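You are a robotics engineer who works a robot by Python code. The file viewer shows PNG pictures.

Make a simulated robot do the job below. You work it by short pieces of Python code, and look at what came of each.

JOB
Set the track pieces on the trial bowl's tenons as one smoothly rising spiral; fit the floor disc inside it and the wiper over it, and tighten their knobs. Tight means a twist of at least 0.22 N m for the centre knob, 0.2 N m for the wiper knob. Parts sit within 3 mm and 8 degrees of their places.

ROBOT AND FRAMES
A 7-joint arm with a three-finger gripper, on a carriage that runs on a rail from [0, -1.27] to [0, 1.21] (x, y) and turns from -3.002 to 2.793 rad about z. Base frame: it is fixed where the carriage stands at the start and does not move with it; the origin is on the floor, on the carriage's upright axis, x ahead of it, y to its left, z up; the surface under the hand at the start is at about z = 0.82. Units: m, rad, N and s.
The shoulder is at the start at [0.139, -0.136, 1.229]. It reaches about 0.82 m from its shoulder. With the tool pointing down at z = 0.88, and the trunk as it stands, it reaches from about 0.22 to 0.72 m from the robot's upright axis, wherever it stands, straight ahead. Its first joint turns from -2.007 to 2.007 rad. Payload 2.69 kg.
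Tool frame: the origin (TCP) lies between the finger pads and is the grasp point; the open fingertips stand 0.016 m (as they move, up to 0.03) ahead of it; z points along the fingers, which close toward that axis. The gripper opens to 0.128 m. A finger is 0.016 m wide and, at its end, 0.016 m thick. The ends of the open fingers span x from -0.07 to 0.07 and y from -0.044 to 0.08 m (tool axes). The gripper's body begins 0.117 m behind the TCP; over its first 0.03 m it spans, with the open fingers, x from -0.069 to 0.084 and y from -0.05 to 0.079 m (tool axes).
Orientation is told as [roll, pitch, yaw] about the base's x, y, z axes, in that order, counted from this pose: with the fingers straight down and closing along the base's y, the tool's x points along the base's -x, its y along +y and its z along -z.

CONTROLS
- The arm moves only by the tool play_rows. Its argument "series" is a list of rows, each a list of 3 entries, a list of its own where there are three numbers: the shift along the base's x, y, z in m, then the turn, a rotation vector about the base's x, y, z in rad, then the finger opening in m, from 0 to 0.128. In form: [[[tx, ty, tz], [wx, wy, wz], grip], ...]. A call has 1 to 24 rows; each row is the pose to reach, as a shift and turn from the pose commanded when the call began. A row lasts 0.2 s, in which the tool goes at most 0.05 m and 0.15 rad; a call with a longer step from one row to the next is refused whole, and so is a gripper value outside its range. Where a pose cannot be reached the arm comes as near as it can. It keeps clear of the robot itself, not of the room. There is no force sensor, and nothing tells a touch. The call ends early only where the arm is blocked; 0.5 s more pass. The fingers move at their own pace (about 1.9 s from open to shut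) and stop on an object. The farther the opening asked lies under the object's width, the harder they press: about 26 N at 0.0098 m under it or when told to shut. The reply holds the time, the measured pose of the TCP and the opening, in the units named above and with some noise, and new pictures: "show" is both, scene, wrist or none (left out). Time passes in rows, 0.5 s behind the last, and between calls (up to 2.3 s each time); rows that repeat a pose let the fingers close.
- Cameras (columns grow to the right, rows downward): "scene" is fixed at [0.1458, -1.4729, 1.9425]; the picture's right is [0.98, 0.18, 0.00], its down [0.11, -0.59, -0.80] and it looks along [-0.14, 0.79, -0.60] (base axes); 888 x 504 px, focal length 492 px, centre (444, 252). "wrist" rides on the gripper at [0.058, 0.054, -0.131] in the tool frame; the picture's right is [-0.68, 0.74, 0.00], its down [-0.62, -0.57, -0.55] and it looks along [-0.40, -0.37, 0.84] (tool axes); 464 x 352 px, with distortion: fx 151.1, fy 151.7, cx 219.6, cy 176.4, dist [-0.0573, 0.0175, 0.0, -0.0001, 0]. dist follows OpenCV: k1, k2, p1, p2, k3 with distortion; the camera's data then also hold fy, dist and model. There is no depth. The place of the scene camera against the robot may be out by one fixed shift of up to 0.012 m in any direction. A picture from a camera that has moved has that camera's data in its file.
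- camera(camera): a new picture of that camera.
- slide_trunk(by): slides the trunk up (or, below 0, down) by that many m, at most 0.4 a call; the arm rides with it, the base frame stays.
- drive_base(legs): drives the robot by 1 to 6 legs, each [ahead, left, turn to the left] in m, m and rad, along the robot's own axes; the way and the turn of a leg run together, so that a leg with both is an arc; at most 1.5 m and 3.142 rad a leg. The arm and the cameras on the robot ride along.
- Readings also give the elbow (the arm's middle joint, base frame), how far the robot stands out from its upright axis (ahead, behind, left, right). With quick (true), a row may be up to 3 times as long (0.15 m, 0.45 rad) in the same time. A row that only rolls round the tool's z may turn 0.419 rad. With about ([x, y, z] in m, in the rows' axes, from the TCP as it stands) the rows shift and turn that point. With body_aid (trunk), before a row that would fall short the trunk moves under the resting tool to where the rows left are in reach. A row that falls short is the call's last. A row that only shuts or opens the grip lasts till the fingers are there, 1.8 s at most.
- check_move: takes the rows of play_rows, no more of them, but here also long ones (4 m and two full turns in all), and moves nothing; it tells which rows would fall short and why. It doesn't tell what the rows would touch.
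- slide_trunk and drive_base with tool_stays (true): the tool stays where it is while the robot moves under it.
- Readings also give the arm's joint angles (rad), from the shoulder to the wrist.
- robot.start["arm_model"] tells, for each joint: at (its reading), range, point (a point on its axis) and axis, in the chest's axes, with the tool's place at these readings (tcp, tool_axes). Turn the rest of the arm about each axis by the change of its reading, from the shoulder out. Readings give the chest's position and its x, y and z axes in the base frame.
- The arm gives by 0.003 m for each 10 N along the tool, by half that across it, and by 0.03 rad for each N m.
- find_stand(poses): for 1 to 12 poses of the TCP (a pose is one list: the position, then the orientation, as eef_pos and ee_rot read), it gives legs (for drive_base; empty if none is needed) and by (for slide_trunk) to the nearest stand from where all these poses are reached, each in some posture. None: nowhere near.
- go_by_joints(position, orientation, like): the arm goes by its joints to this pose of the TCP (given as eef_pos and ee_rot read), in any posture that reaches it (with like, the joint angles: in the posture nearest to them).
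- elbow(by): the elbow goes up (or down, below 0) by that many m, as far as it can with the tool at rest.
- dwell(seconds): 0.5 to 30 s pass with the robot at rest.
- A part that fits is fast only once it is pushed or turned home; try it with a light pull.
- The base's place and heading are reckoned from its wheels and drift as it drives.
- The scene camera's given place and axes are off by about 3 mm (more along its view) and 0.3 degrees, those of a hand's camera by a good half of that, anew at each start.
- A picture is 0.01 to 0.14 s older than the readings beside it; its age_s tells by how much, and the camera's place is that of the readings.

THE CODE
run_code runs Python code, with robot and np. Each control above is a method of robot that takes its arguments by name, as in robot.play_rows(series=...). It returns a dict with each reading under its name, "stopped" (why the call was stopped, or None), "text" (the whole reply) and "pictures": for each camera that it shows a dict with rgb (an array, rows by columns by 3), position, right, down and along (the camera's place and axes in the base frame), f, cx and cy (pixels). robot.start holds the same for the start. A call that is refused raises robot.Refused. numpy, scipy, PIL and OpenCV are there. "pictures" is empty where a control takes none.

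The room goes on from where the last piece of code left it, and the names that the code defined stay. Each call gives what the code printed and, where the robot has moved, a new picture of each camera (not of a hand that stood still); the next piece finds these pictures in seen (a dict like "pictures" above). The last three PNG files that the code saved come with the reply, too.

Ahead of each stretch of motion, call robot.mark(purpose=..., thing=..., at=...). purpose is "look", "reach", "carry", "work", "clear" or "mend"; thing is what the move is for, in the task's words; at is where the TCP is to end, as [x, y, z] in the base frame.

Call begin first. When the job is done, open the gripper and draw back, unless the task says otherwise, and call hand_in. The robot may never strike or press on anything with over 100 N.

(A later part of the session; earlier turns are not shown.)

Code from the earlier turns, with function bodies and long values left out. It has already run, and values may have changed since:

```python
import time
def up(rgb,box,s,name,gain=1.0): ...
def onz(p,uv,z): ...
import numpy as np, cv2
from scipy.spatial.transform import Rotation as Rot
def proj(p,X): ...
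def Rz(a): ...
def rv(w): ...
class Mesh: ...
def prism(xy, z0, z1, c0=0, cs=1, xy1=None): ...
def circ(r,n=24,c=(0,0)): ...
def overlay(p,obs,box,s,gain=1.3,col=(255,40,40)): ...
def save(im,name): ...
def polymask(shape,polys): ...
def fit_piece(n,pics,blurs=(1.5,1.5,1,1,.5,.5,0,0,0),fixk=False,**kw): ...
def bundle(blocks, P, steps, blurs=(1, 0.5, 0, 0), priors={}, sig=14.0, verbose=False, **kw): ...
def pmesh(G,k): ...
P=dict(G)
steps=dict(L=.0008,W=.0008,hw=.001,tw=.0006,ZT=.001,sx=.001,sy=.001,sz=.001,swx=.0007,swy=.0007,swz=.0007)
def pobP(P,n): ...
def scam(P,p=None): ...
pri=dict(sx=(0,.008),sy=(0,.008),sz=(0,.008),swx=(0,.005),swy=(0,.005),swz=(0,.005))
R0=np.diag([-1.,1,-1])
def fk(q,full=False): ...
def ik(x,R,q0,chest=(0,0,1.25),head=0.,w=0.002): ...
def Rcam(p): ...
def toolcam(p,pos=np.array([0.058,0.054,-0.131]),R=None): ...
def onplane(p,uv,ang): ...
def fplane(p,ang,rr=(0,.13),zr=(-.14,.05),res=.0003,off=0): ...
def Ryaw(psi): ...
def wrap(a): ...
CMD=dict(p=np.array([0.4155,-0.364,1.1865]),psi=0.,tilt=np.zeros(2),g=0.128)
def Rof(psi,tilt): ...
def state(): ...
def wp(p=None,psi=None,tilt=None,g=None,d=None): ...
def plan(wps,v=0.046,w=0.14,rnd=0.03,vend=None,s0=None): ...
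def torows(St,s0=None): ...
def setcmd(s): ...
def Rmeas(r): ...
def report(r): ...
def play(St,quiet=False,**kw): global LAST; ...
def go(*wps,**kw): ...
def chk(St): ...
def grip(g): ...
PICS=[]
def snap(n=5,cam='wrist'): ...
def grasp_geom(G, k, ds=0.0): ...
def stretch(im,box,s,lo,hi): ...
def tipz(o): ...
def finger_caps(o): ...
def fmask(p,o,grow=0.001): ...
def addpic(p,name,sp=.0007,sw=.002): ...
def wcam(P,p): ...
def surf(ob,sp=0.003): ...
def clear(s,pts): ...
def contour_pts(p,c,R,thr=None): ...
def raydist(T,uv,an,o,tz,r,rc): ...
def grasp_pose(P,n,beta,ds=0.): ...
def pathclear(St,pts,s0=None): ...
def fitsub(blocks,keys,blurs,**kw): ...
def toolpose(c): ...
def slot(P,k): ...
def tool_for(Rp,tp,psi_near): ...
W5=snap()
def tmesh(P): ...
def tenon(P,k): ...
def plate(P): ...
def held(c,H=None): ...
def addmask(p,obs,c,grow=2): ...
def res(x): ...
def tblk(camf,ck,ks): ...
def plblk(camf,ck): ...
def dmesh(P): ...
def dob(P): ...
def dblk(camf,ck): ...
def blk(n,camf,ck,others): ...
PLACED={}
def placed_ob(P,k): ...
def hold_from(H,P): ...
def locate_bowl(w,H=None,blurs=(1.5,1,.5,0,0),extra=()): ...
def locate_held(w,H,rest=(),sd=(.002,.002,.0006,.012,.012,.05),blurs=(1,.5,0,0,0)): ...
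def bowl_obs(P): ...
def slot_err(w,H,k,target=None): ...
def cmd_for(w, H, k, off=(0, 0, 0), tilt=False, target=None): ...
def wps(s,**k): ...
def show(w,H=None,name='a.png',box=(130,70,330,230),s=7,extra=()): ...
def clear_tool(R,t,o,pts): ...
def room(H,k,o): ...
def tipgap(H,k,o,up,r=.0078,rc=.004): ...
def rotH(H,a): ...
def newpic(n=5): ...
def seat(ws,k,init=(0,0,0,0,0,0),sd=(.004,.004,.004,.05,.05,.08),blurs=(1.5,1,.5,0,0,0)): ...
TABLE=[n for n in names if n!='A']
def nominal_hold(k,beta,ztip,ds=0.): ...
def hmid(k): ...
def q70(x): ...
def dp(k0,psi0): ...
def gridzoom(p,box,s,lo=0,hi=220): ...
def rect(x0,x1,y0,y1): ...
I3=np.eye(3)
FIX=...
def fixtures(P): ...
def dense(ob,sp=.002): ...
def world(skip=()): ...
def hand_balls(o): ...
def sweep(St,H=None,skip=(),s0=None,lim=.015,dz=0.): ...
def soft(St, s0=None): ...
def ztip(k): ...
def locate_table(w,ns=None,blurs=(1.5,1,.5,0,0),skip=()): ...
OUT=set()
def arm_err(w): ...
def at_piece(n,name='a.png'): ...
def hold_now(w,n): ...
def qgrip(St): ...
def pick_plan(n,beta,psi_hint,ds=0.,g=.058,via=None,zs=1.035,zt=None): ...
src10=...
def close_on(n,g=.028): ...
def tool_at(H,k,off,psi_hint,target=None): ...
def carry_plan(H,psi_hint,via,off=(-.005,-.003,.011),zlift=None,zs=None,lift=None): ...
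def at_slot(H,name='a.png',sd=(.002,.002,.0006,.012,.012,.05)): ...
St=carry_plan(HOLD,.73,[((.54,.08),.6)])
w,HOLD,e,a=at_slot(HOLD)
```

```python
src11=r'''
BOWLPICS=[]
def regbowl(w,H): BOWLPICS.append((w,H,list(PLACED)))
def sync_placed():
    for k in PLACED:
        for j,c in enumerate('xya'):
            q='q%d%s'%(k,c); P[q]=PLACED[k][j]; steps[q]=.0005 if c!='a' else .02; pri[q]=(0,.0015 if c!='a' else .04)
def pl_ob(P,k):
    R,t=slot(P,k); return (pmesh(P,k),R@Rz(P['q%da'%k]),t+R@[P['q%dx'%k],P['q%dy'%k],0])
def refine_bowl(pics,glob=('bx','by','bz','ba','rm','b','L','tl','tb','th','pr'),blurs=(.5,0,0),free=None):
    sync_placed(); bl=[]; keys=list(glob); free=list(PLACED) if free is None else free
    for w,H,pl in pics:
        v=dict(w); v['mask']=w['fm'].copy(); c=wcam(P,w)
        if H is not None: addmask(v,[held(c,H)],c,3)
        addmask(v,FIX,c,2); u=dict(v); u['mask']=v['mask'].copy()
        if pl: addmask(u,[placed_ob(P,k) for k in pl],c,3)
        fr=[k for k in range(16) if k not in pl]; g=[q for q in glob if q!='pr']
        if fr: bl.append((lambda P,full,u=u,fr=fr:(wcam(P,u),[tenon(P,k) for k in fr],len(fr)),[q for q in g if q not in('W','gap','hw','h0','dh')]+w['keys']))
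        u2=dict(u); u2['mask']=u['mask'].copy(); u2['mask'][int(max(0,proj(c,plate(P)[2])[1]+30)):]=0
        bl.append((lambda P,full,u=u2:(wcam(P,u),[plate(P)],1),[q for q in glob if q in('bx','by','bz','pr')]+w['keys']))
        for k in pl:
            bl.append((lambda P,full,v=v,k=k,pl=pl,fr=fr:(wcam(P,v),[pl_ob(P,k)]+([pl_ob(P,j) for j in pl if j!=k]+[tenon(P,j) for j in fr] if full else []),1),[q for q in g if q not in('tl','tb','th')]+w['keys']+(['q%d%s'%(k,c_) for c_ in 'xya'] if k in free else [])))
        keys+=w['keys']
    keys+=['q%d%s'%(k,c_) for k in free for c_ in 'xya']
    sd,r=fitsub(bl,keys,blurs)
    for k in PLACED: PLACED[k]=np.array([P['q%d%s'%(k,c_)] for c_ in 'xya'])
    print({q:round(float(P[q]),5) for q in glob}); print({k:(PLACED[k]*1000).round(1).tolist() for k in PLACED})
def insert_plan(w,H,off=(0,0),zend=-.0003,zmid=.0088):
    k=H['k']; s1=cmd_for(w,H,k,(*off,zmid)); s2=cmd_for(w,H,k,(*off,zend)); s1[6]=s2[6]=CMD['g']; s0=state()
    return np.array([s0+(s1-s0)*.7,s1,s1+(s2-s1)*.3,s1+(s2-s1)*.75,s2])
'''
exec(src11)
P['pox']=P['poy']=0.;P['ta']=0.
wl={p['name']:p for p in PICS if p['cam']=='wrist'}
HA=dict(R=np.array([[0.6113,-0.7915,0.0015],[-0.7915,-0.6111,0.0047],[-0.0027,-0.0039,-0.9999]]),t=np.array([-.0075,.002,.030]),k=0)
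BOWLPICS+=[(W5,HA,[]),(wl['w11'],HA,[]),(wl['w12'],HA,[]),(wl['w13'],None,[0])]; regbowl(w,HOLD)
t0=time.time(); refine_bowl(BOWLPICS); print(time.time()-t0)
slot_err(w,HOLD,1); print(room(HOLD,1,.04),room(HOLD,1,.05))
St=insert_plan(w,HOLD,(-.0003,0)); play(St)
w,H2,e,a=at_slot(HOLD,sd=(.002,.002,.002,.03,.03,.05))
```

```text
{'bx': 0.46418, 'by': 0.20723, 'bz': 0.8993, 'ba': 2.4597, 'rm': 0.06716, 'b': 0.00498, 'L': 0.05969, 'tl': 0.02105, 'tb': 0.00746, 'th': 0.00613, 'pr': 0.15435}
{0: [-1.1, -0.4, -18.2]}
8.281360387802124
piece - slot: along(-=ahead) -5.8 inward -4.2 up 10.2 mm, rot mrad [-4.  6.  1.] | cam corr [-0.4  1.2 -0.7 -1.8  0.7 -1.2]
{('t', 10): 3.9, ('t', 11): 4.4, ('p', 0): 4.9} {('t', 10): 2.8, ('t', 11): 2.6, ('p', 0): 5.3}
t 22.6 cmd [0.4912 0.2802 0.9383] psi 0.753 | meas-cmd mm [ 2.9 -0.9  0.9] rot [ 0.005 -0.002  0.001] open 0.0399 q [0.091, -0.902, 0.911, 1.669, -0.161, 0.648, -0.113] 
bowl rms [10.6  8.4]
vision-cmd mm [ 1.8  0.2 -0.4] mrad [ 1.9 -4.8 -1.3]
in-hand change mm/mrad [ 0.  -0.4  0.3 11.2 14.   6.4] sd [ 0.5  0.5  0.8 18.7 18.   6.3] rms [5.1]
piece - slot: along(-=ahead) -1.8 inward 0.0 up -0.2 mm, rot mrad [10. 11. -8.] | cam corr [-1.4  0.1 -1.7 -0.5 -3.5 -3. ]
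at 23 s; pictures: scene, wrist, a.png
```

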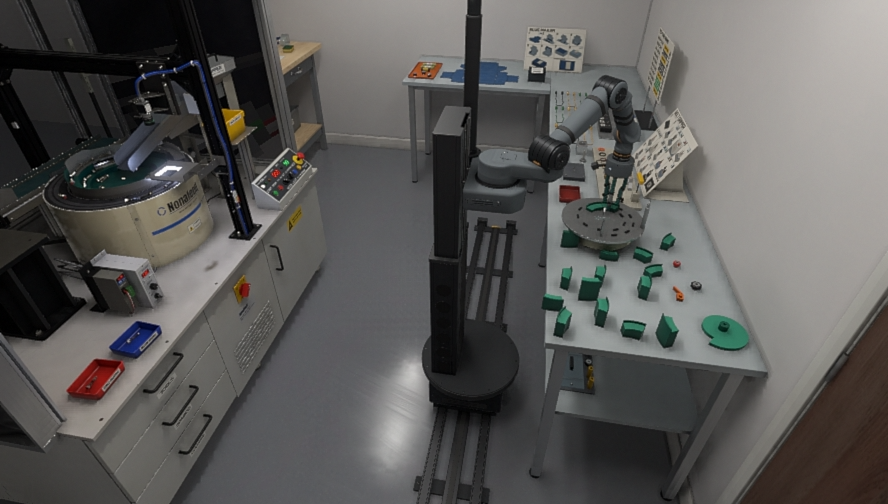

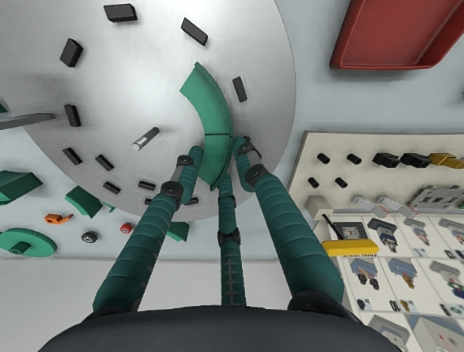

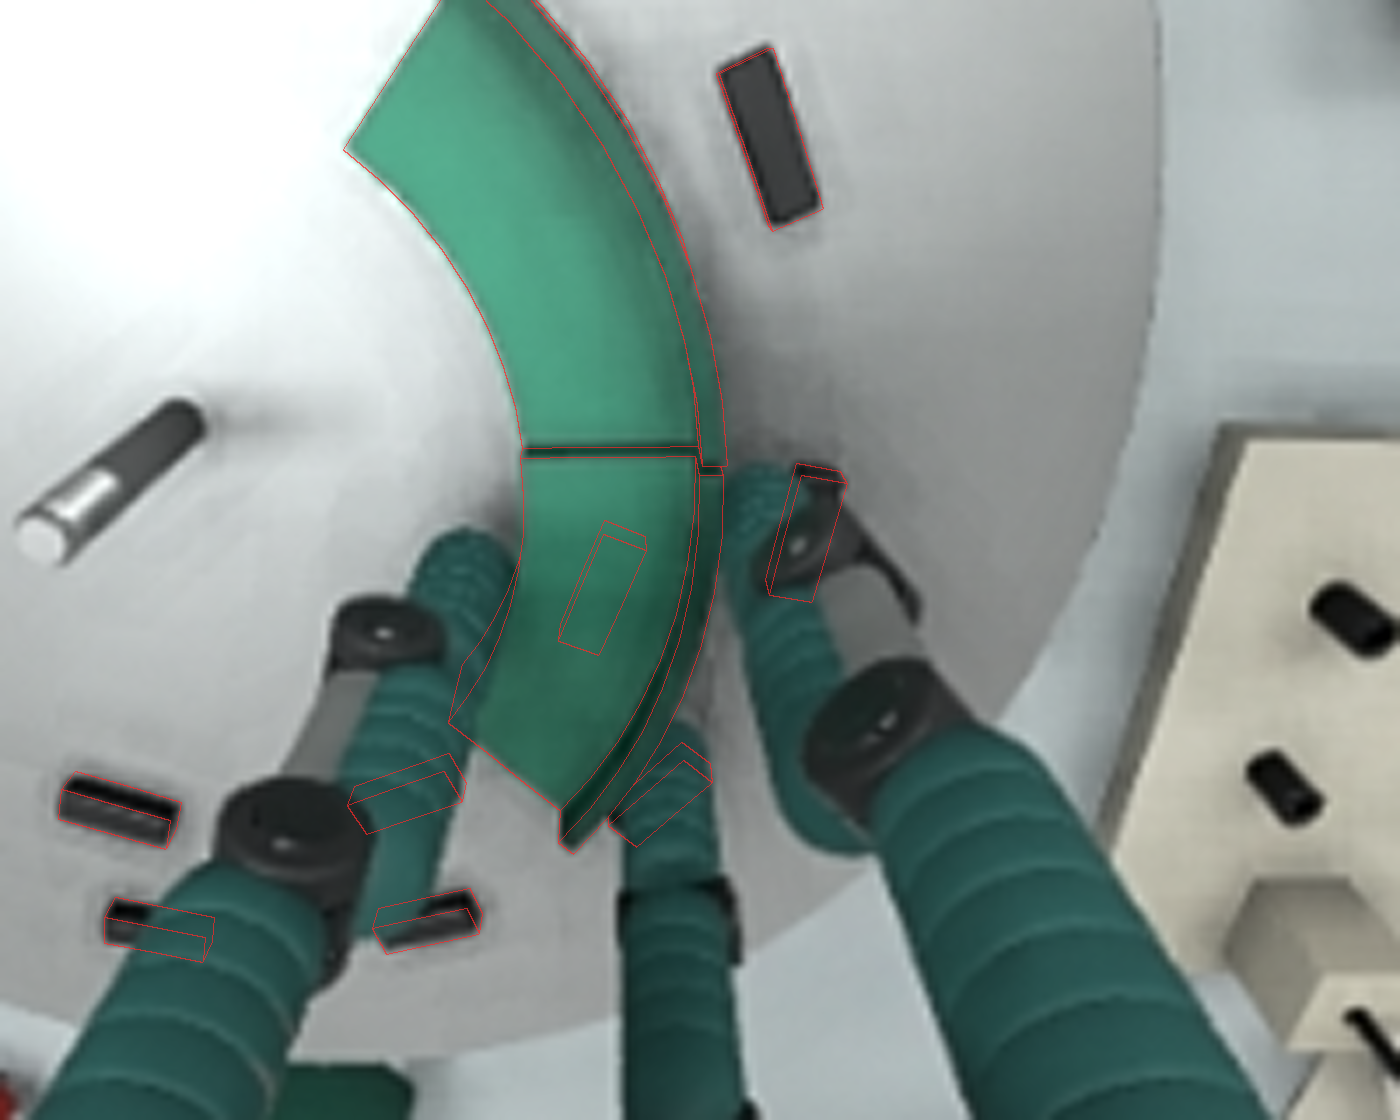

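```python
def release(H,w,back=(0,0),g=.05):
    s=state(); Rs,_=slot(P,H['k']); rows=[]
    if np.hypot(*back)>0: s[:3]+=Rs@[*back,0]; rows.append(s.copy()); rows.append(s.copy())
    s[6]=g; rows.append(s); play(rows)
    w=newpic(); locate_bowl(w,H); e,ob=seat([w],H['k'],init=(0,0,0,0,0,0),sd=(.003,.003,.003,.015,.015,.05))
    e2,ob=seat([w],H['k'],init=(e[0],e[1],0,0,0,e[5]),sd=(.003,.003,1e-5,1e-4,1e-4,.05),blurs=(.5,0,0))
    PLACED[H['k']]=np.array([e2[0],e2[1],e2[5]]); regbowl(w,None); show(w); return w,e
robot.mark(purpose='carry',thing='second track piece',at=[*map(float,CMD['p'])])
w,e=release(HOLD,w,back=(.0013,0))
def hook_state(tip,th,dirang,o,beta=90):
    # tip: centre of the hooking fingertip; the tool's top leans by th toward dirang; hooking finger on the other side
    psi=dirang+np.pi+np.radians(beta-180); d=np.array([np.cos(dirang),np.sin(dirang)]); tl=np.array([-d[1],d[0]])*th
    R=Rof(psi,tl); f=np.r_[(o/2+.008)*np.array([np.cos(np.radians(beta)),np.sin(np.radians(beta))]),tipz(o)-.008]
    return np.r_[tip-R@f,wrap(psi),tl,o]
RD=Rz(P['Da']); tD=np.array([P['Dx'],P['Dy'],P['ZT']]); print(tD,P['Da'])
for thd in(24,28,32):
  for da_ in(-90,-82):
    for gap in(.003,.005):
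        th=np.radians(thd); tip=tD+RD@[0,-.0113+.008+gap,hmid(2)+.008+.003]; s1=hook_state(tip,th,np.radians(da_),.03); s0=s1.copy(); s0[:3]-=.06*Rof(s1[3],s1[4:6])[:,2]
        print(thd,da_,gap,sweep([s1],s0=s0))
```

```text
t 23.8 cmd [0.49   0.2807 0.9383] psi 0.753 | meas-cmd mm [ 1.3 -1.8  2.2] rot [ 0.005 -0.004  0.002] open 0.0498 q [0.094, -0.909, 0.908, 1.679, -0.162, 0.639, -0.103] 
seat 1: mm/mrad [ -1.1  -0.2  -1.4   4.6   4.1 -16. ] sd [ 0.6  0.3  0.8 11.2 12.3  6.8] rms [5.8]
seat 1: mm/mrad [ -0.5  -0.   -0.    0.   -0.  -14.9] sd [0.2 0.1 0.  0.1 0.1 6.5] rms [6.1]
[0.4884 0.0546 0.8206] -0.10923165679157096
24 -90 0.003 {'plate': -0.5, 'D': 3.0, 'table': 11.2}
24 -90 0.005 {'plate': -2.3, 'D': 3.0, 'table': 11.2}
24 -82 0.003 {'plate': -0.0, 'D': 3.0, 'table': 11.2}
24 -82 0.005 {'plate': -1.9, 'D': 3.0, 'table': 11.2}
28 -90 0.003 {'plate': 1.7, 'D': 2.7, 'table': 9.1}
28 -90 0.005 {'plate': 0.1, 'D': 3.0, 'table': 9.1}
28 -82 0.003 {'plate': 2.1, 'D': 2.7, 'table': 9.1}
28 -82 0.005 {'plate': 0.5, 'D': 3.0, 'table': 9.1}
32 -90 0.003 {'plate': 3.9, 'D': 2.4, 'table': 7.0}
32 -90 0.005 {'plate': 2.3, 'D': 3.0, 'table': 7.0}
32 -82 0.003 {'plate': 4.3, 'D': 2.4, 'table': 7.0}
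32 -82 0.005 {'plate': 2.7, 'D': 3.0, 'table': 7.0}
at 24 s; pictures: scene, wrist, a.png
```

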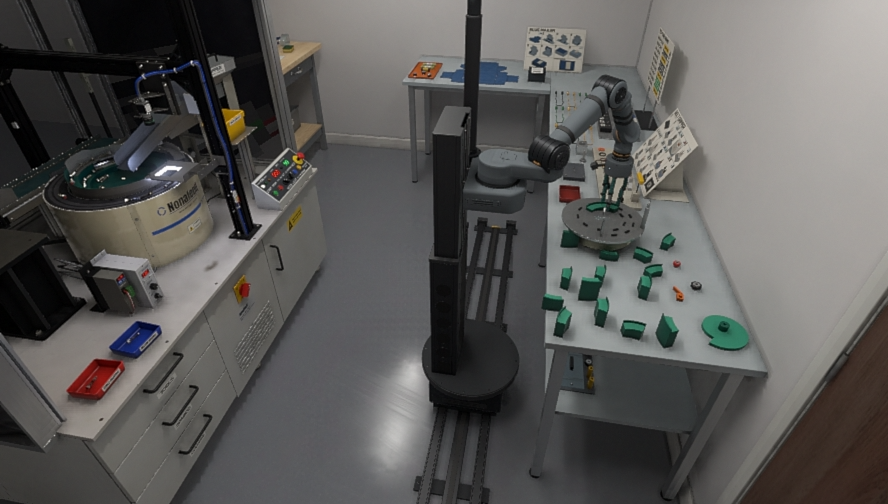

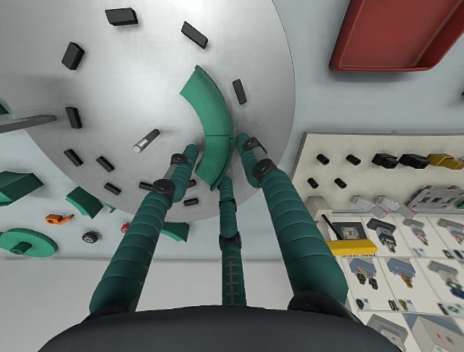

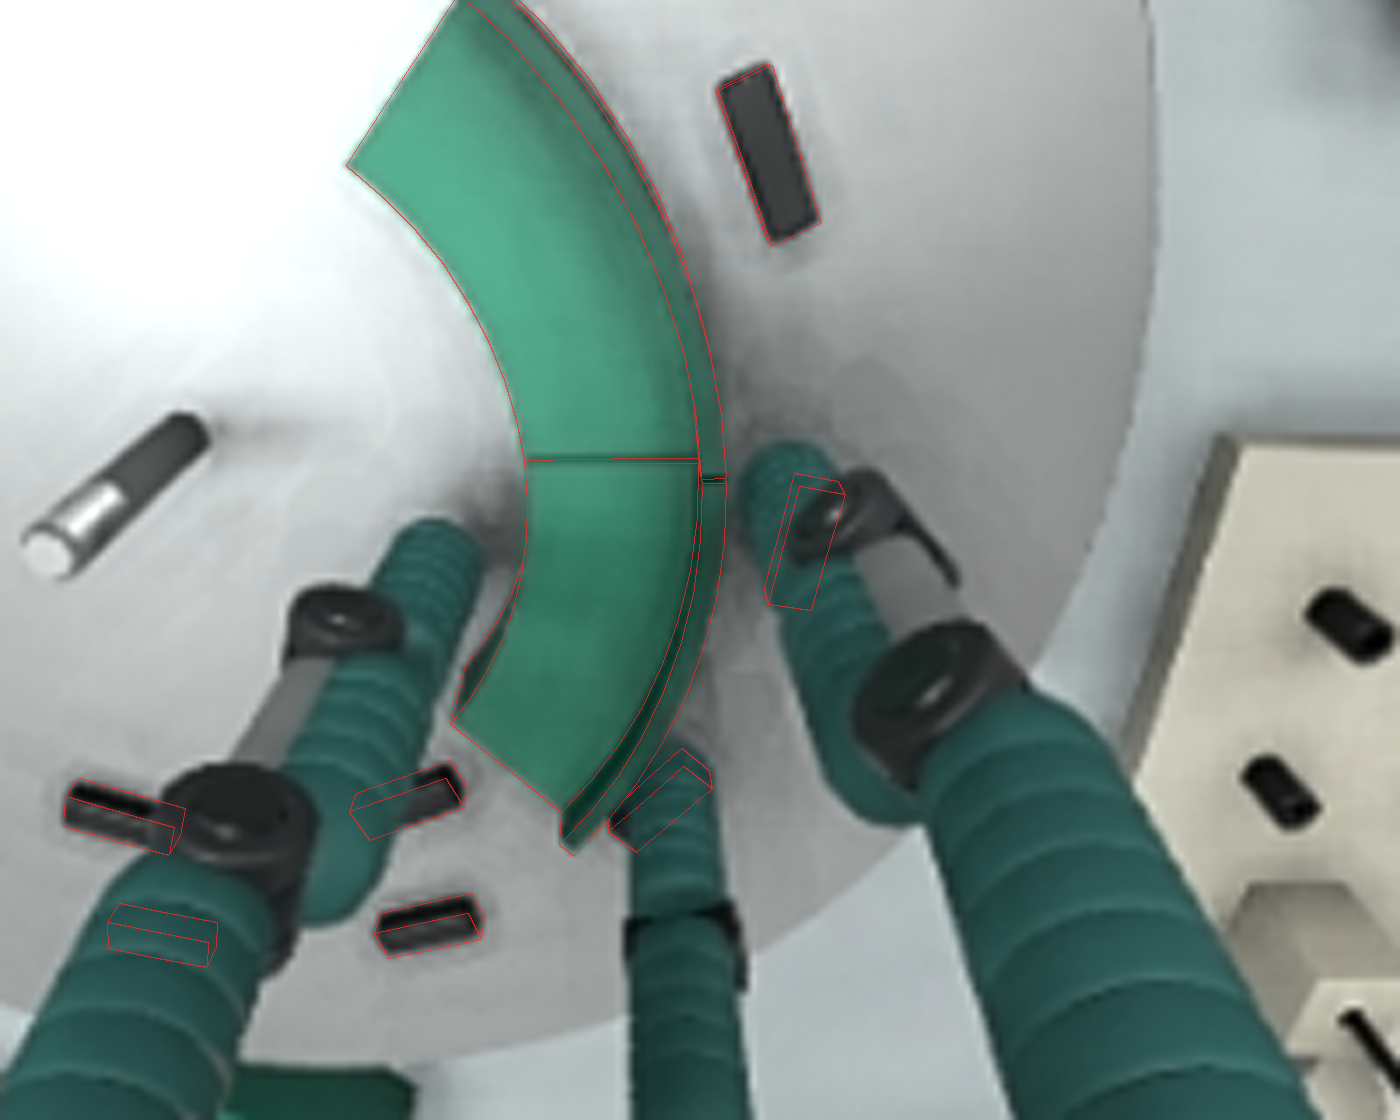

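```python
th=np.radians(33); dirD=np.radians(-85); oh=.028
def hook_tip(): return np.array([P['Dx'],P['Dy'],P['ZT']])+Rz(P['Da'])@[0,-.0113+.008+.004,hmid(2)+.008+.0042]
sH=hook_state(hook_tip(),th,dirD,oh); ax=Rof(sH[3],sH[4:6])[:,2]; sA=sH.copy(); sA[:3]-=.03*ax; sA[1]-=.002; sB=sA.copy(); sB[:3]+=[.01,-.02,.06]
s=state()
St=qgrip(soft(plan([wp([s[0],s[1],1.0]),wp([.525,.14,1.04],.5,sH[4:6]*.1,oh),wp([.52,.03,1.03],.25,sH[4:6]*.6),wps(sB),wps(sA)],rnd=.035)))
print(sH,len(St),St[:,6],sweep(St),chk(St))
print(sweep([sH],s0=sA))
def drag_states(tip0,dist,dirang,th0,th1,o,n=7):
    d=np.array([np.cos(dirang),np.sin(dirang),0]); out=[]
    for f in np.linspace(0,1,n+1)[1:]:
        g=np.clip((f-.1)/.9,0,1); out.append(hook_state(tip0+d*dist*f+[0,0,-.001*g],th0+(th1-th0)*g,dirang,o))
    return np.array(out)
Sd=drag_states(hook_tip(),.058,dirD,th,0.,oh); print(sweep(Sd,skip=['D'],s0=sH),chk(np.vstack([St[::2],sH,Sd])))
```

```text
[0.4911 0.0253 0.8611 0.0873 0.5738 0.0502 0.028 ] 13 [0.05   0.05   0.0418 0.0354 0.028  0.028  0.028  0.028  0.028  0.028  0.028  0.028  0.028 ] {'p1': 2.5, 'plate': 12.6} every row is in reach
{'plate': 3.6, 'D': 3.6, 'table': 8.5}
{'plate': 3.6, 'table': 8.5, 'H': 11.3} every row is in reach
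at 24 s; pictures: scene, wrist
```

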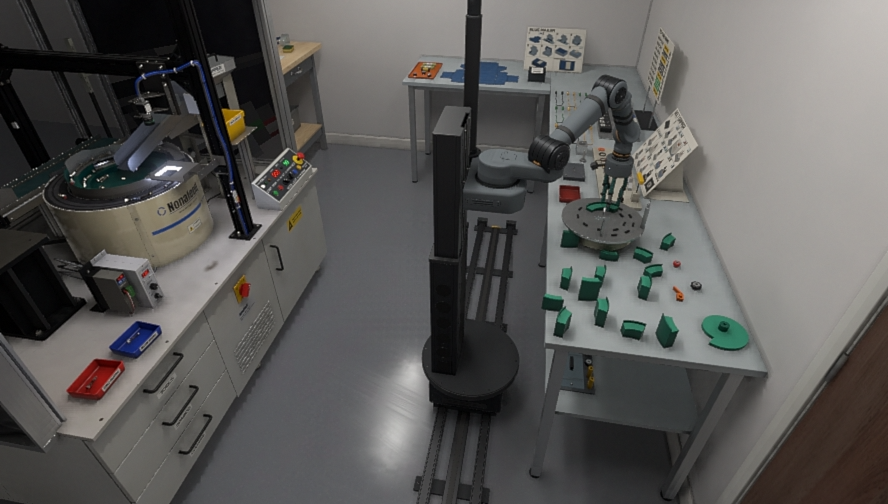

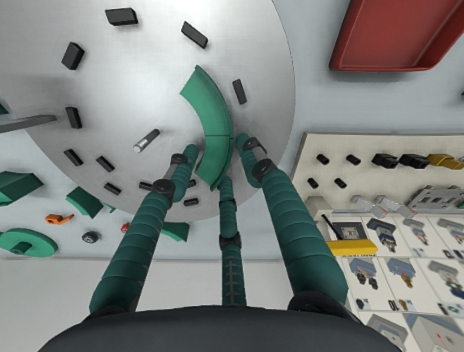

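```python
robot.mark(purpose='reach',thing='third track piece',at=[*map(float,sH[:3])]); play(St)
w=newpic()
c=wcam(P,w); base=(Mesh(prism(circ(.116,48),.008,.07)),np.eye(3),np.array([P['bx'],P['by'],P['ZT']])); base[0].layer=-2
w['mask']=w['fm'].copy(); addmask(w,[plate(P)]+FIX,c,2)
print(locate_table(w)); arm_err(w); old=np.array([P['D'+c] for c in 'xya'])
print(fitsub([blk('D',lambda P:wcam(P,w),[],TABLE)],['Dx','Dy','Da'],(1.5,1,.5,0,0))[1],(np.array([P['D'+c] for c in 'xya'])-old)*1000)
c=wcam(P,w); c.pop('mask'); save(overlay(c,[pobP(P,n) for n in TABLE]+[plate(P),base]+FIX,(0,0,464,352),3),'a.png')
```

```text
t 26.8 cmd [0.4925 0.007  0.8863] psi 0.087 | meas-cmd mm [ 3.9 -2.7  1.9] rot [0.001 0.003 0.004] open 0.0276 q [0.96, -0.909, 1.138, 1.785, 0.934, 0.744, -1.396] 
{'C': 4.300000190734863, 'F': 6.0, 'G': 6.099999904632568, 'H': 4.699999809265137, 'K': 5.800000190734863}
vision-cmd mm [ 2.3 -0.   1.8] mrad [1.9 1.1 4.2]
[4.] [-0.0931 -0.5084 -5.9977]
at 27 s; pictures: scene, wrist, a.png
```

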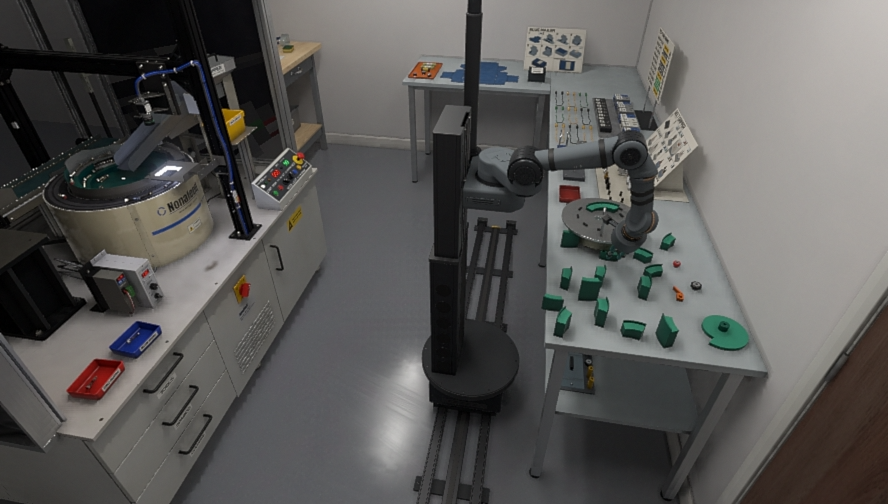

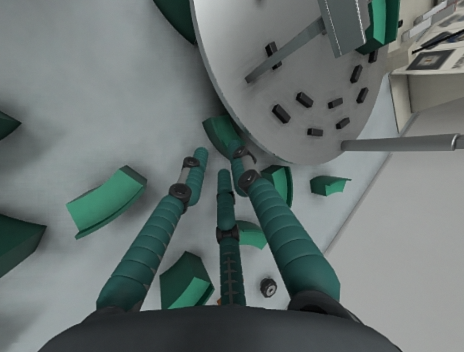

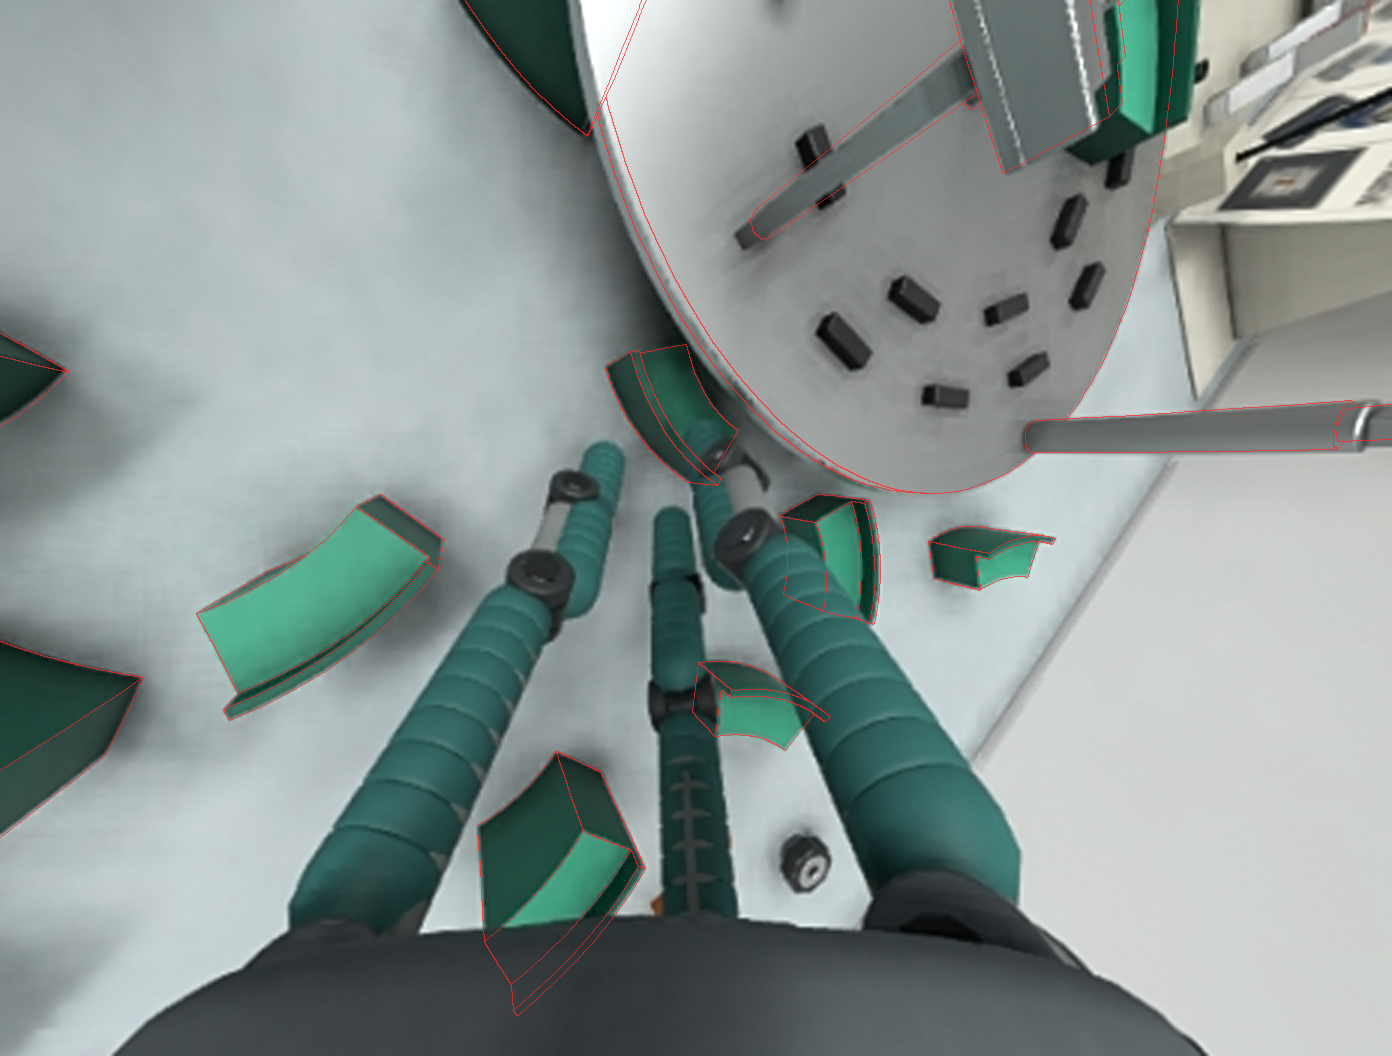

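```python
wD0=w; print(onz(wcam(P,w),np.array([748,236])/3.-.33,P['bz']))
FIX[1]=(FIX[1][0],I3,np.array([.4477,.0875,0]))
Rt,tt=toolpose(wcam(P,w)); err=tt-w['cmd'][:3]
sH=hook_state(hook_tip(),th,dirD,oh); Sd=drag_states(hook_tip(),.058,dirD,th,0.,oh,8)
St=np.vstack([state()+(sH-state())*.45,state()+(sH-state())*.85,sH,sH,Sd]); 
f=np.r_[1,1,1,1,np.linspace(1,.3,len(Sd))]; St[:,:3]-=err*f[:,None]
robot.mark(purpose='work',thing='third track piece',at=[*map(float,St[-1,:3])]); play(St)
w=newpic(); print(locate_table(w)); arm_err(w)
P['Dx']+=.053*np.cos(dirD); P['Dy']+=.053*np.sin(dirD); P['Da']+=.08
print(fitsub([blk('D',lambda P:wcam(P,w),[],TABLE)],['Dx','Dy','Da'],(2,2,1.5,1,.5,0,0))[1],[P['D'+c] for c in 'xya'])
c=wcam(P,w); c.pop('mask'); save(overlay(c,[pobP(P,n) for n in TABLE]+[plate(P),base]+FIX,(130,80,330,230),6),'a.png')
```

```text
[0.4478 0.0843 0.8993]
t 29.7 cmd [ 0.4946 -0.0249  0.875 ] psi 0.087 | meas-cmd mm [2.4 0.7 1.6] rot [ 0.003 -0.002 -0.   ] open 0.0276 q [0.37, -0.475, 0.967, 2.171, 0.829, 0.005, -0.812] 
{'C': 11.100000381469727, 'E': 10.199999809265137, 'F': 10.100000381469727, 'G': 10.100000381469727, 'H': 5.5, 'I': 6.699999809265137, 'K': 9.5, 'M': 6.400000095367432, 'O': 14.699999809265137, 'P': 7.699999809265137}
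vision-cmd mm [1.4 0.7 0.8] mrad [ 0.8 -2.5 -1.1]
[5.5] [np.float64(0.492652270305974), np.float64(0.00014495914837026928), np.float64(-0.16886154824009383)]
at 30 s; pictures: scene, wrist, a.png
```

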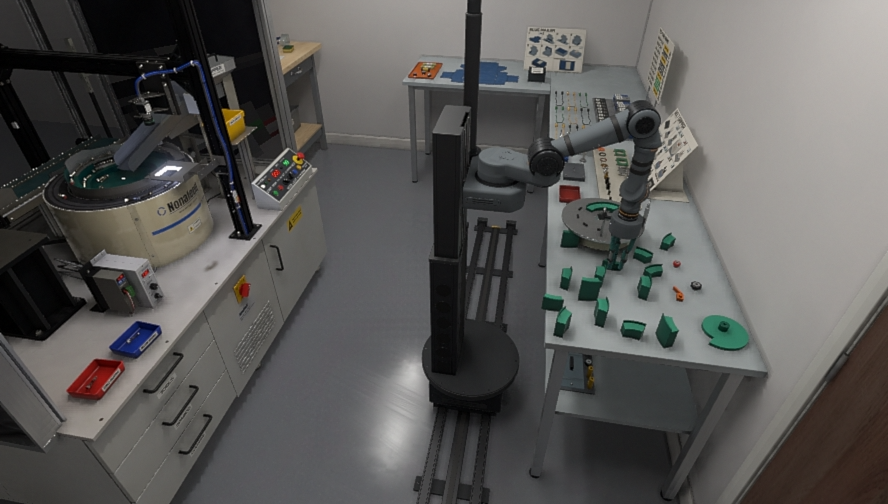

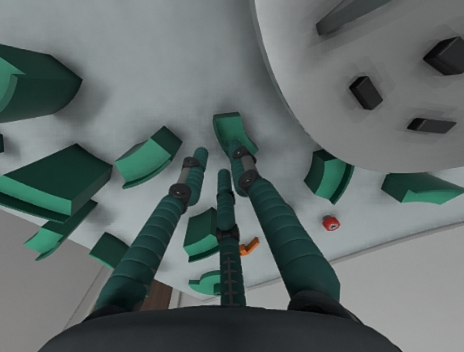

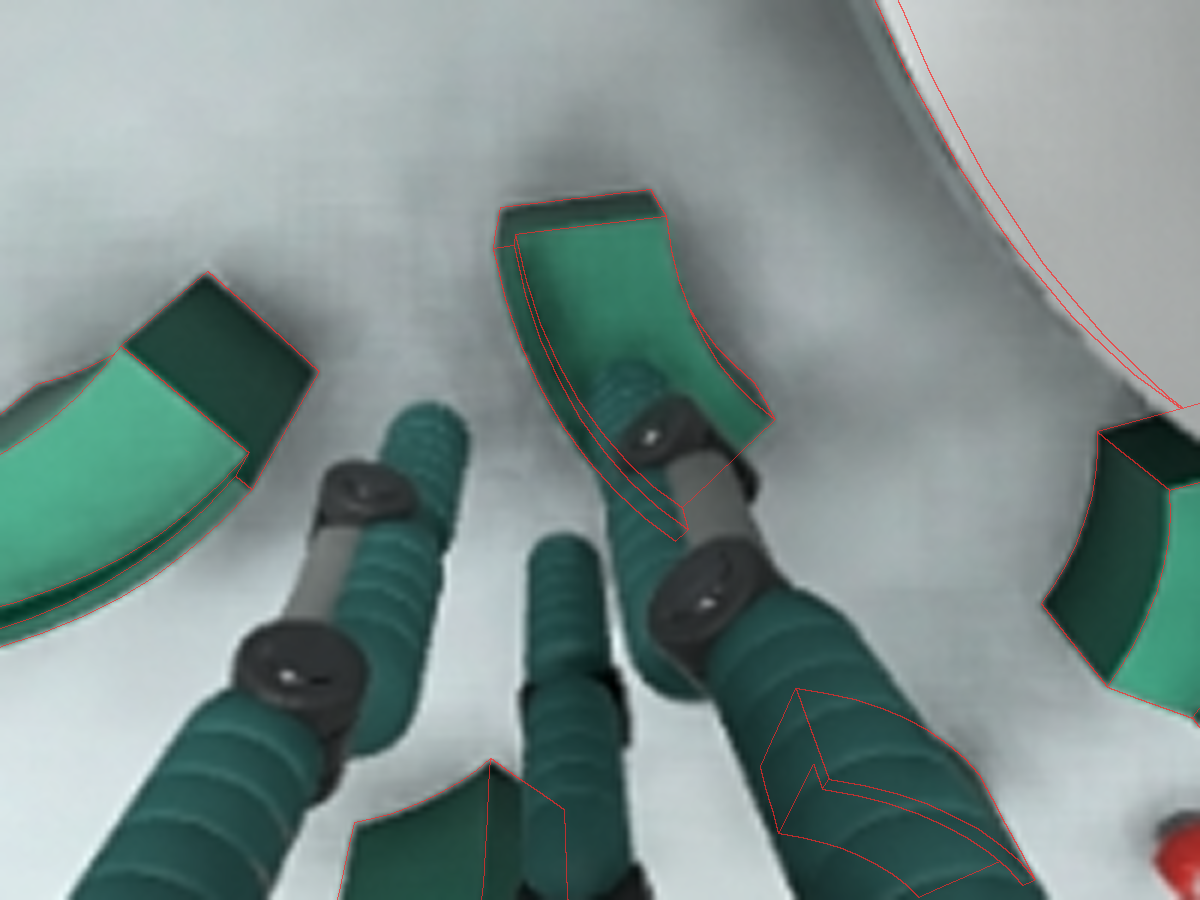

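```python
OUT.add('D'); FIX[1]=(FIX[1][0],I3,np.array([.4477,.0855,0]))
xy,psi,op=grasp_pose(P,'D',90); z=P['ZT']+ztip(2)+.0305; Rt,tt=toolpose(wcam(P,w)); err=(tt-w['cmd'][:3])*.6
s0=state(); s1=np.r_[xy,s0[2]+.004,psi,0,0,.056]; s2=s1.copy(); s2[2]=z; s1[:3]-=err; s2[:3]-=err
a=s0+(s1-s0)*.3; a[2]=s1[2]; b=s0+(s1-s0)*.75; b[2]=s1[2]; St=np.array([a,b,s1,s1+(s2-s1)*.4,s1+(s2-s1)*.85,s2]); St[:,6]=.056
print(sweep(St),chk(St))
robot.mark(purpose='reach',thing='third track piece',at=[*map(float,s2[:3])]); play(St)
w,d,r=at_piece('D')
if np.abs(d[:2]).max()<2.5 and r<9:
    w2,HOLD=close_on('D'); print(HOLD['t'])
    St=carry_plan(HOLD,2.03,[((.515,.10),.55)],lift=[wp(d=[0,-.003,.125])]); print(len(St),sweep(St,HOLD),chk(St))
```

```text
{'D': 0.4, 'H': 6.7, 'plate': 10.2, 'outlet': 5.9, 'table': 8.8} every row is in reach
t 31.4 cmd [ 0.4912 -0.0058  0.8591] psi -0.105 | meas-cmd mm [ 1.5 -1.5  1.2] rot [-0.001 -0.001  0.004] open 0.0559 q [0.464, -0.675, 1.03, 2.112, 0.969, 0.0, -0.654] 
{'C': 4.9, 'E': 17.9, 'F': 8.4, 'G': 9.0, 'H': 6.2, 'I': 6.4, 'K': 11.3, 'M': 6.0, 'P': 6.1}
vision-cmd mm [1.  0.3 0.3] mrad [-2.5 -1.3  4.3]
D moved mm/mrad [ 0.1 -0.2 -7.5] rms [4.4]
t 32.1 cmd [ 0.4912 -0.0058  0.8591] psi -0.105 | meas-cmd mm [ 1.5 -1.5  1.2] rot [-0.001 -0.001  0.004] open 0.0403 q [0.464, -0.675, 1.03, 2.112, 0.969, 0.0, -0.654] 
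D shift on closing [-0.4 -0.   6.9] rms [4.6]
[0.0005 0.0056 0.0388]
21 {'outlet': 5.9, 'table': 8.5, 'held-outlet': 11.4, 'held-p1': 6.2, 'p1': 11.9, 'held-t2': 9.2, 'held-t12': 10.5, 'held-plate': 11.0, 't12': 14.4} every row is in reach
at 32 s; pictures: scene, wrist, a.png
```

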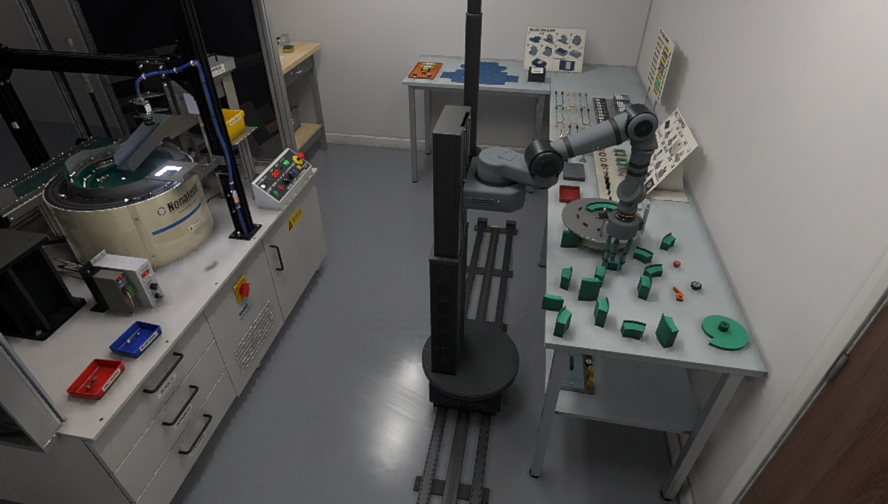

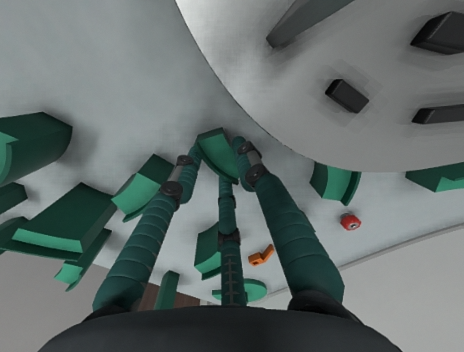

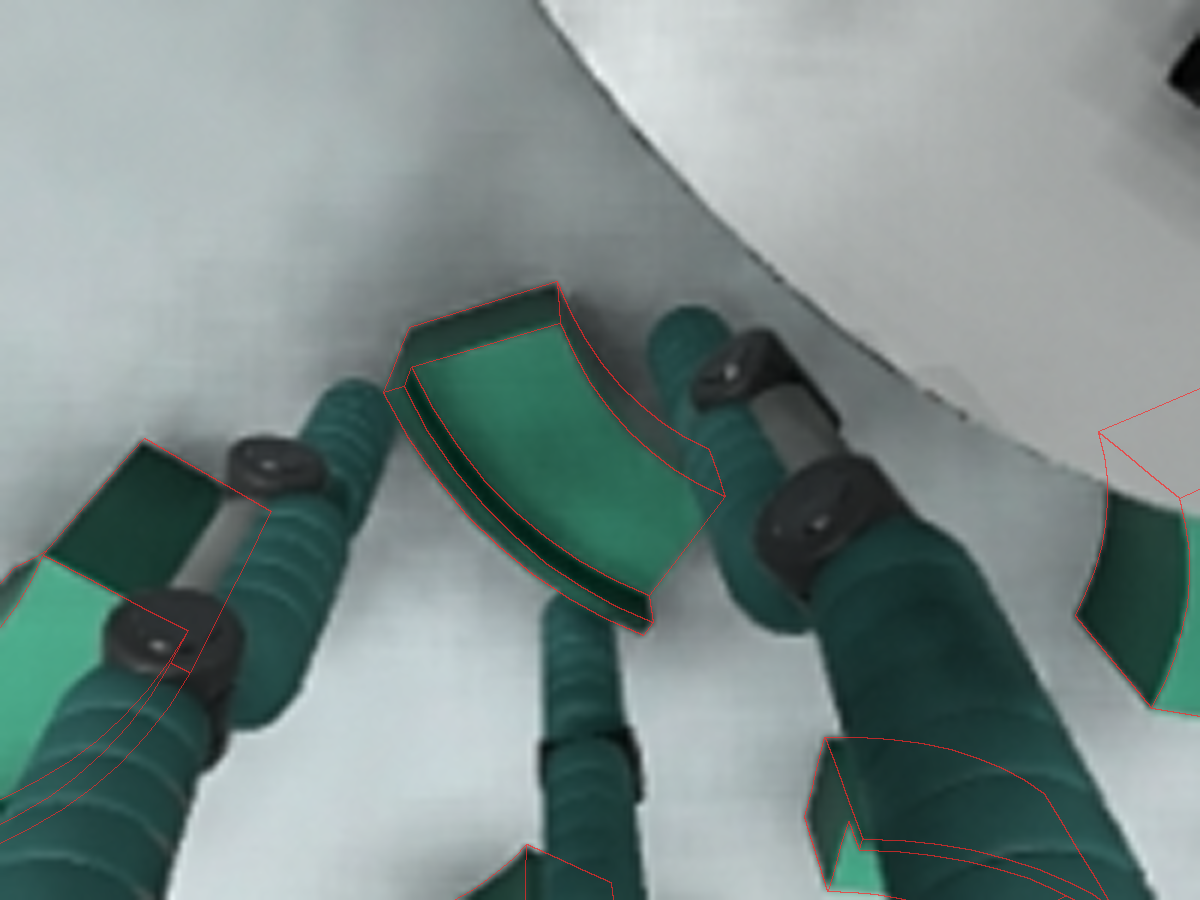

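```python
St=carry_plan(HOLD,2.03,[((.52,.10),.55)],lift=[wp(d=[.003,-.004,.14])]); print(len(St),sweep(St,HOLD))
robot.mark(purpose='carry',thing='third track piece',at=[*map(float,tool_at(HOLD,2,(0,0,0),2.03)[0])]); play(St)
w,HOLD,e,a=at_slot(HOLD); regbowl(w,HOLD)
```

```text
22 {'outlet': 5.9, 'table': 8.5, 'held-p1': 6.2, 'p1': 11.9, 'held-t2': 9.2, 'held-t12': 10.5, 'held-plate': 11.0, 't12': 14.4}
t 37.9 cmd [0.5451 0.2366 0.9491] psi 2.035 | meas-cmd mm [ 2.2 -1.6  0.3] rot [ 0.002 -0.006 -0.   ] open 0.0403 q [0.117, -0.77, 0.929, 1.587, -0.188, 0.723, -1.566] 
bowl rms [14.6  6.4]
vision-cmd mm [1.6 0.9 0.6] mrad [ 5.  -8.9 -4.5]
in-hand change mm/mrad [-0.1 -0.1 -0.1  1.7 -3.8 -3.1] sd [0.2 0.3 0.5 7.7 7.7 7.5] rms [5.]
piece - slot: along(-=ahead) -4.7 inward -5.3 up 11.6 mm, rot mrad [-10.  -3.  -1.] | cam corr [-2.   1.6 -0.3  1.7 -3.8 -2.9]
at 38 s; pictures: scene, wrist, a.png
```

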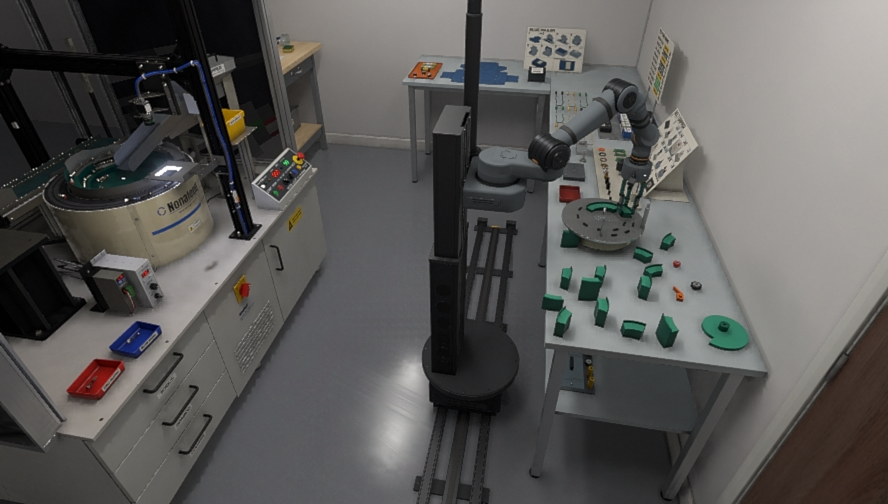

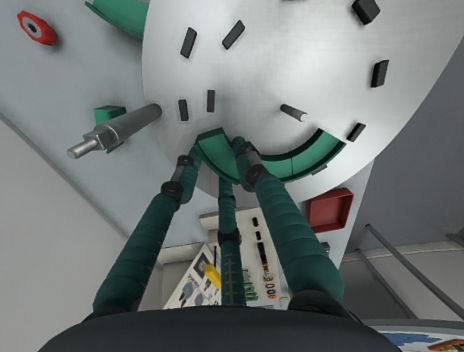

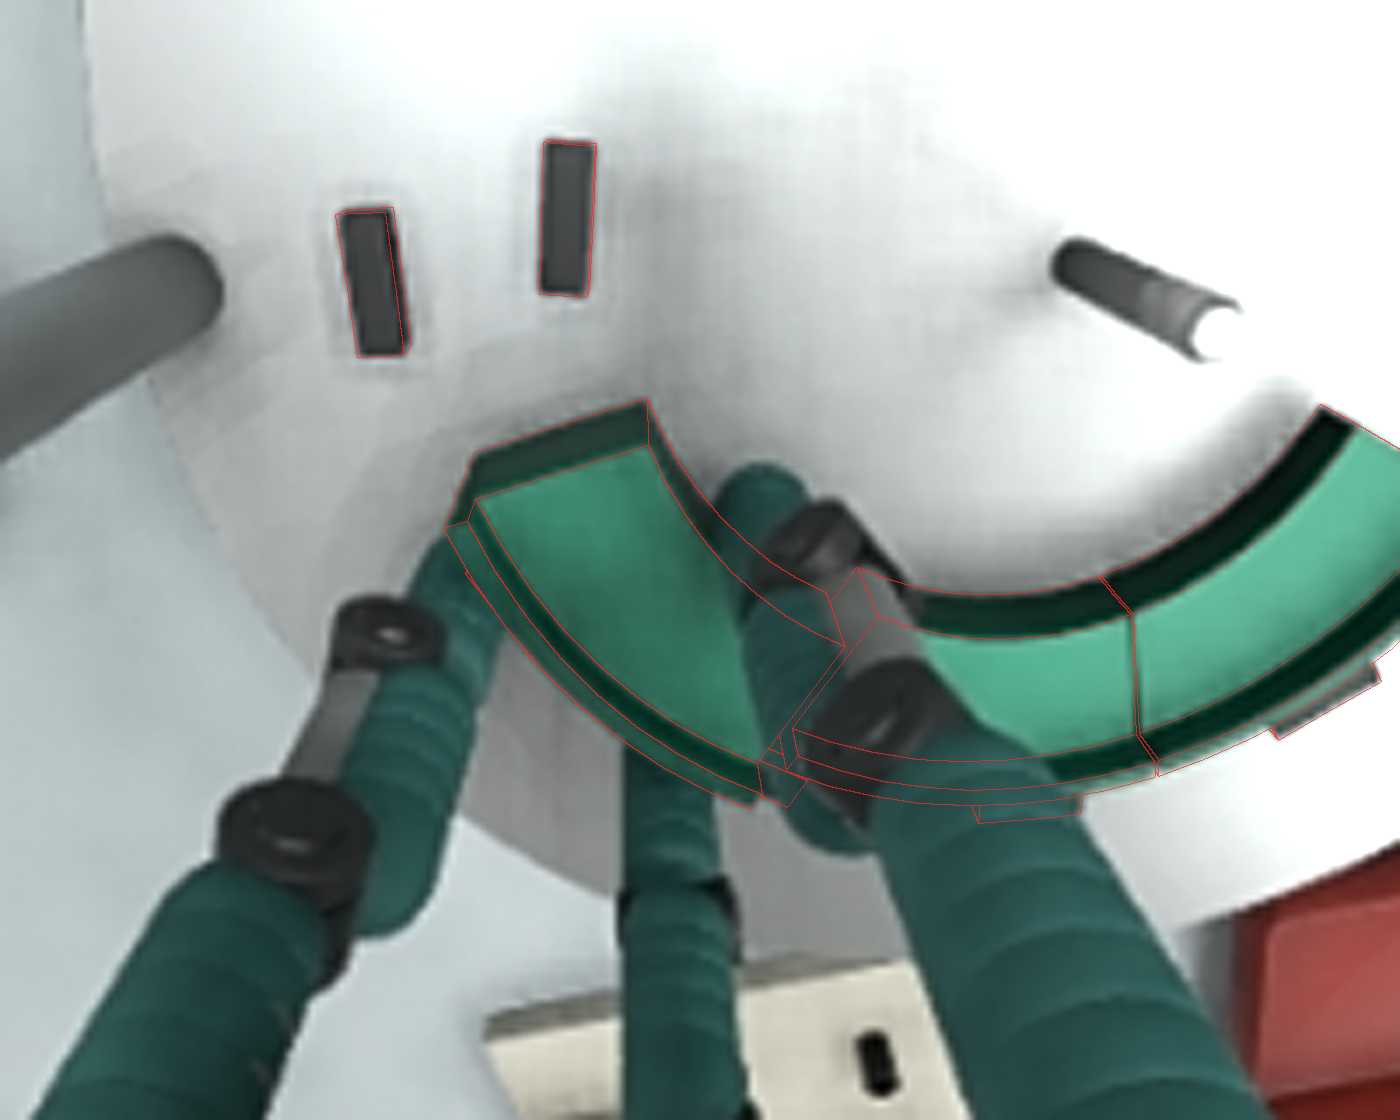

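```python
refine_bowl([BOWLPICS[i] for i in(0,1,4,5,6)]); e,a=slot_err(w,HOLD,2)
def insert(w,H,aim=(0,0),comp=.0008,zend=-.0005):
    e,a=slot_err(w,H,H['k']); d=np.array(aim)-e[:2]; d=d/np.linalg.norm(d)*comp
    play(insert_plan(w,H,np.array(aim)+d,zend))
    return at_slot(H,sd=(.0015,.0015,.0015,.02,.02,.04))
w,H2,e,a=insert(w,HOLD)
```

```text
{'bx': 0.46408, 'by': 0.20722, 'bz': 0.89899, 'ba': 2.46208, 'rm': 0.06711, 'b': 0.00498, 'L': 0.0597, 'tl': 0.02103, 'tb': 0.00735, 'th': 0.00642, 'pr': 0.1545}
{0: [-1.3, -0.4, -21.0], 1: [-0.7, -0.3, -20.1]}
piece - slot: along(-=ahead) -4.8 inward -5.4 up 11.8 mm, rot mrad [-10.  -3.  -3.] | cam corr [-2.1  1.5 -0.4  1.9 -4.1 -3.8]
piece - slot: along(-=ahead) -4.8 inward -5.4 up 11.8 mm, rot mrad [-10.  -3.  -3.] | cam corr [-2.1  1.5 -0.4  1.9 -4.1 -3.8]
t 39.1 cmd [0.5375 0.2392 0.9367] psi 2.038 | meas-cmd mm [ 1.4 -2.6  7.2] rot [ 0.001 -0.004  0.001] open 0.0403 q [0.115, -0.785, 0.939, 1.602, -0.183, 0.695, -1.545] 
bowl rms [13.8  6.3]
vision-cmd mm [1.  0.3 6.9] mrad [ 2.6 -5.6 -3.8]
in-hand change mm/mrad [ 0.   0.2 -0.6  1.2 -5.  -0.4] sd [0.2 0.3 0.7 9.7 9.2 8.6] rms [4.9]
piece - slot: along(-=ahead) 0.2 inward 1.6 up 6.4 mm, rot mrad [-7. -7.  2.] | cam corr [-2.1  0.5 -0.3  0.   0.8 -2.2]
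at 39 s; pictures: scene, wrist, a.png
```

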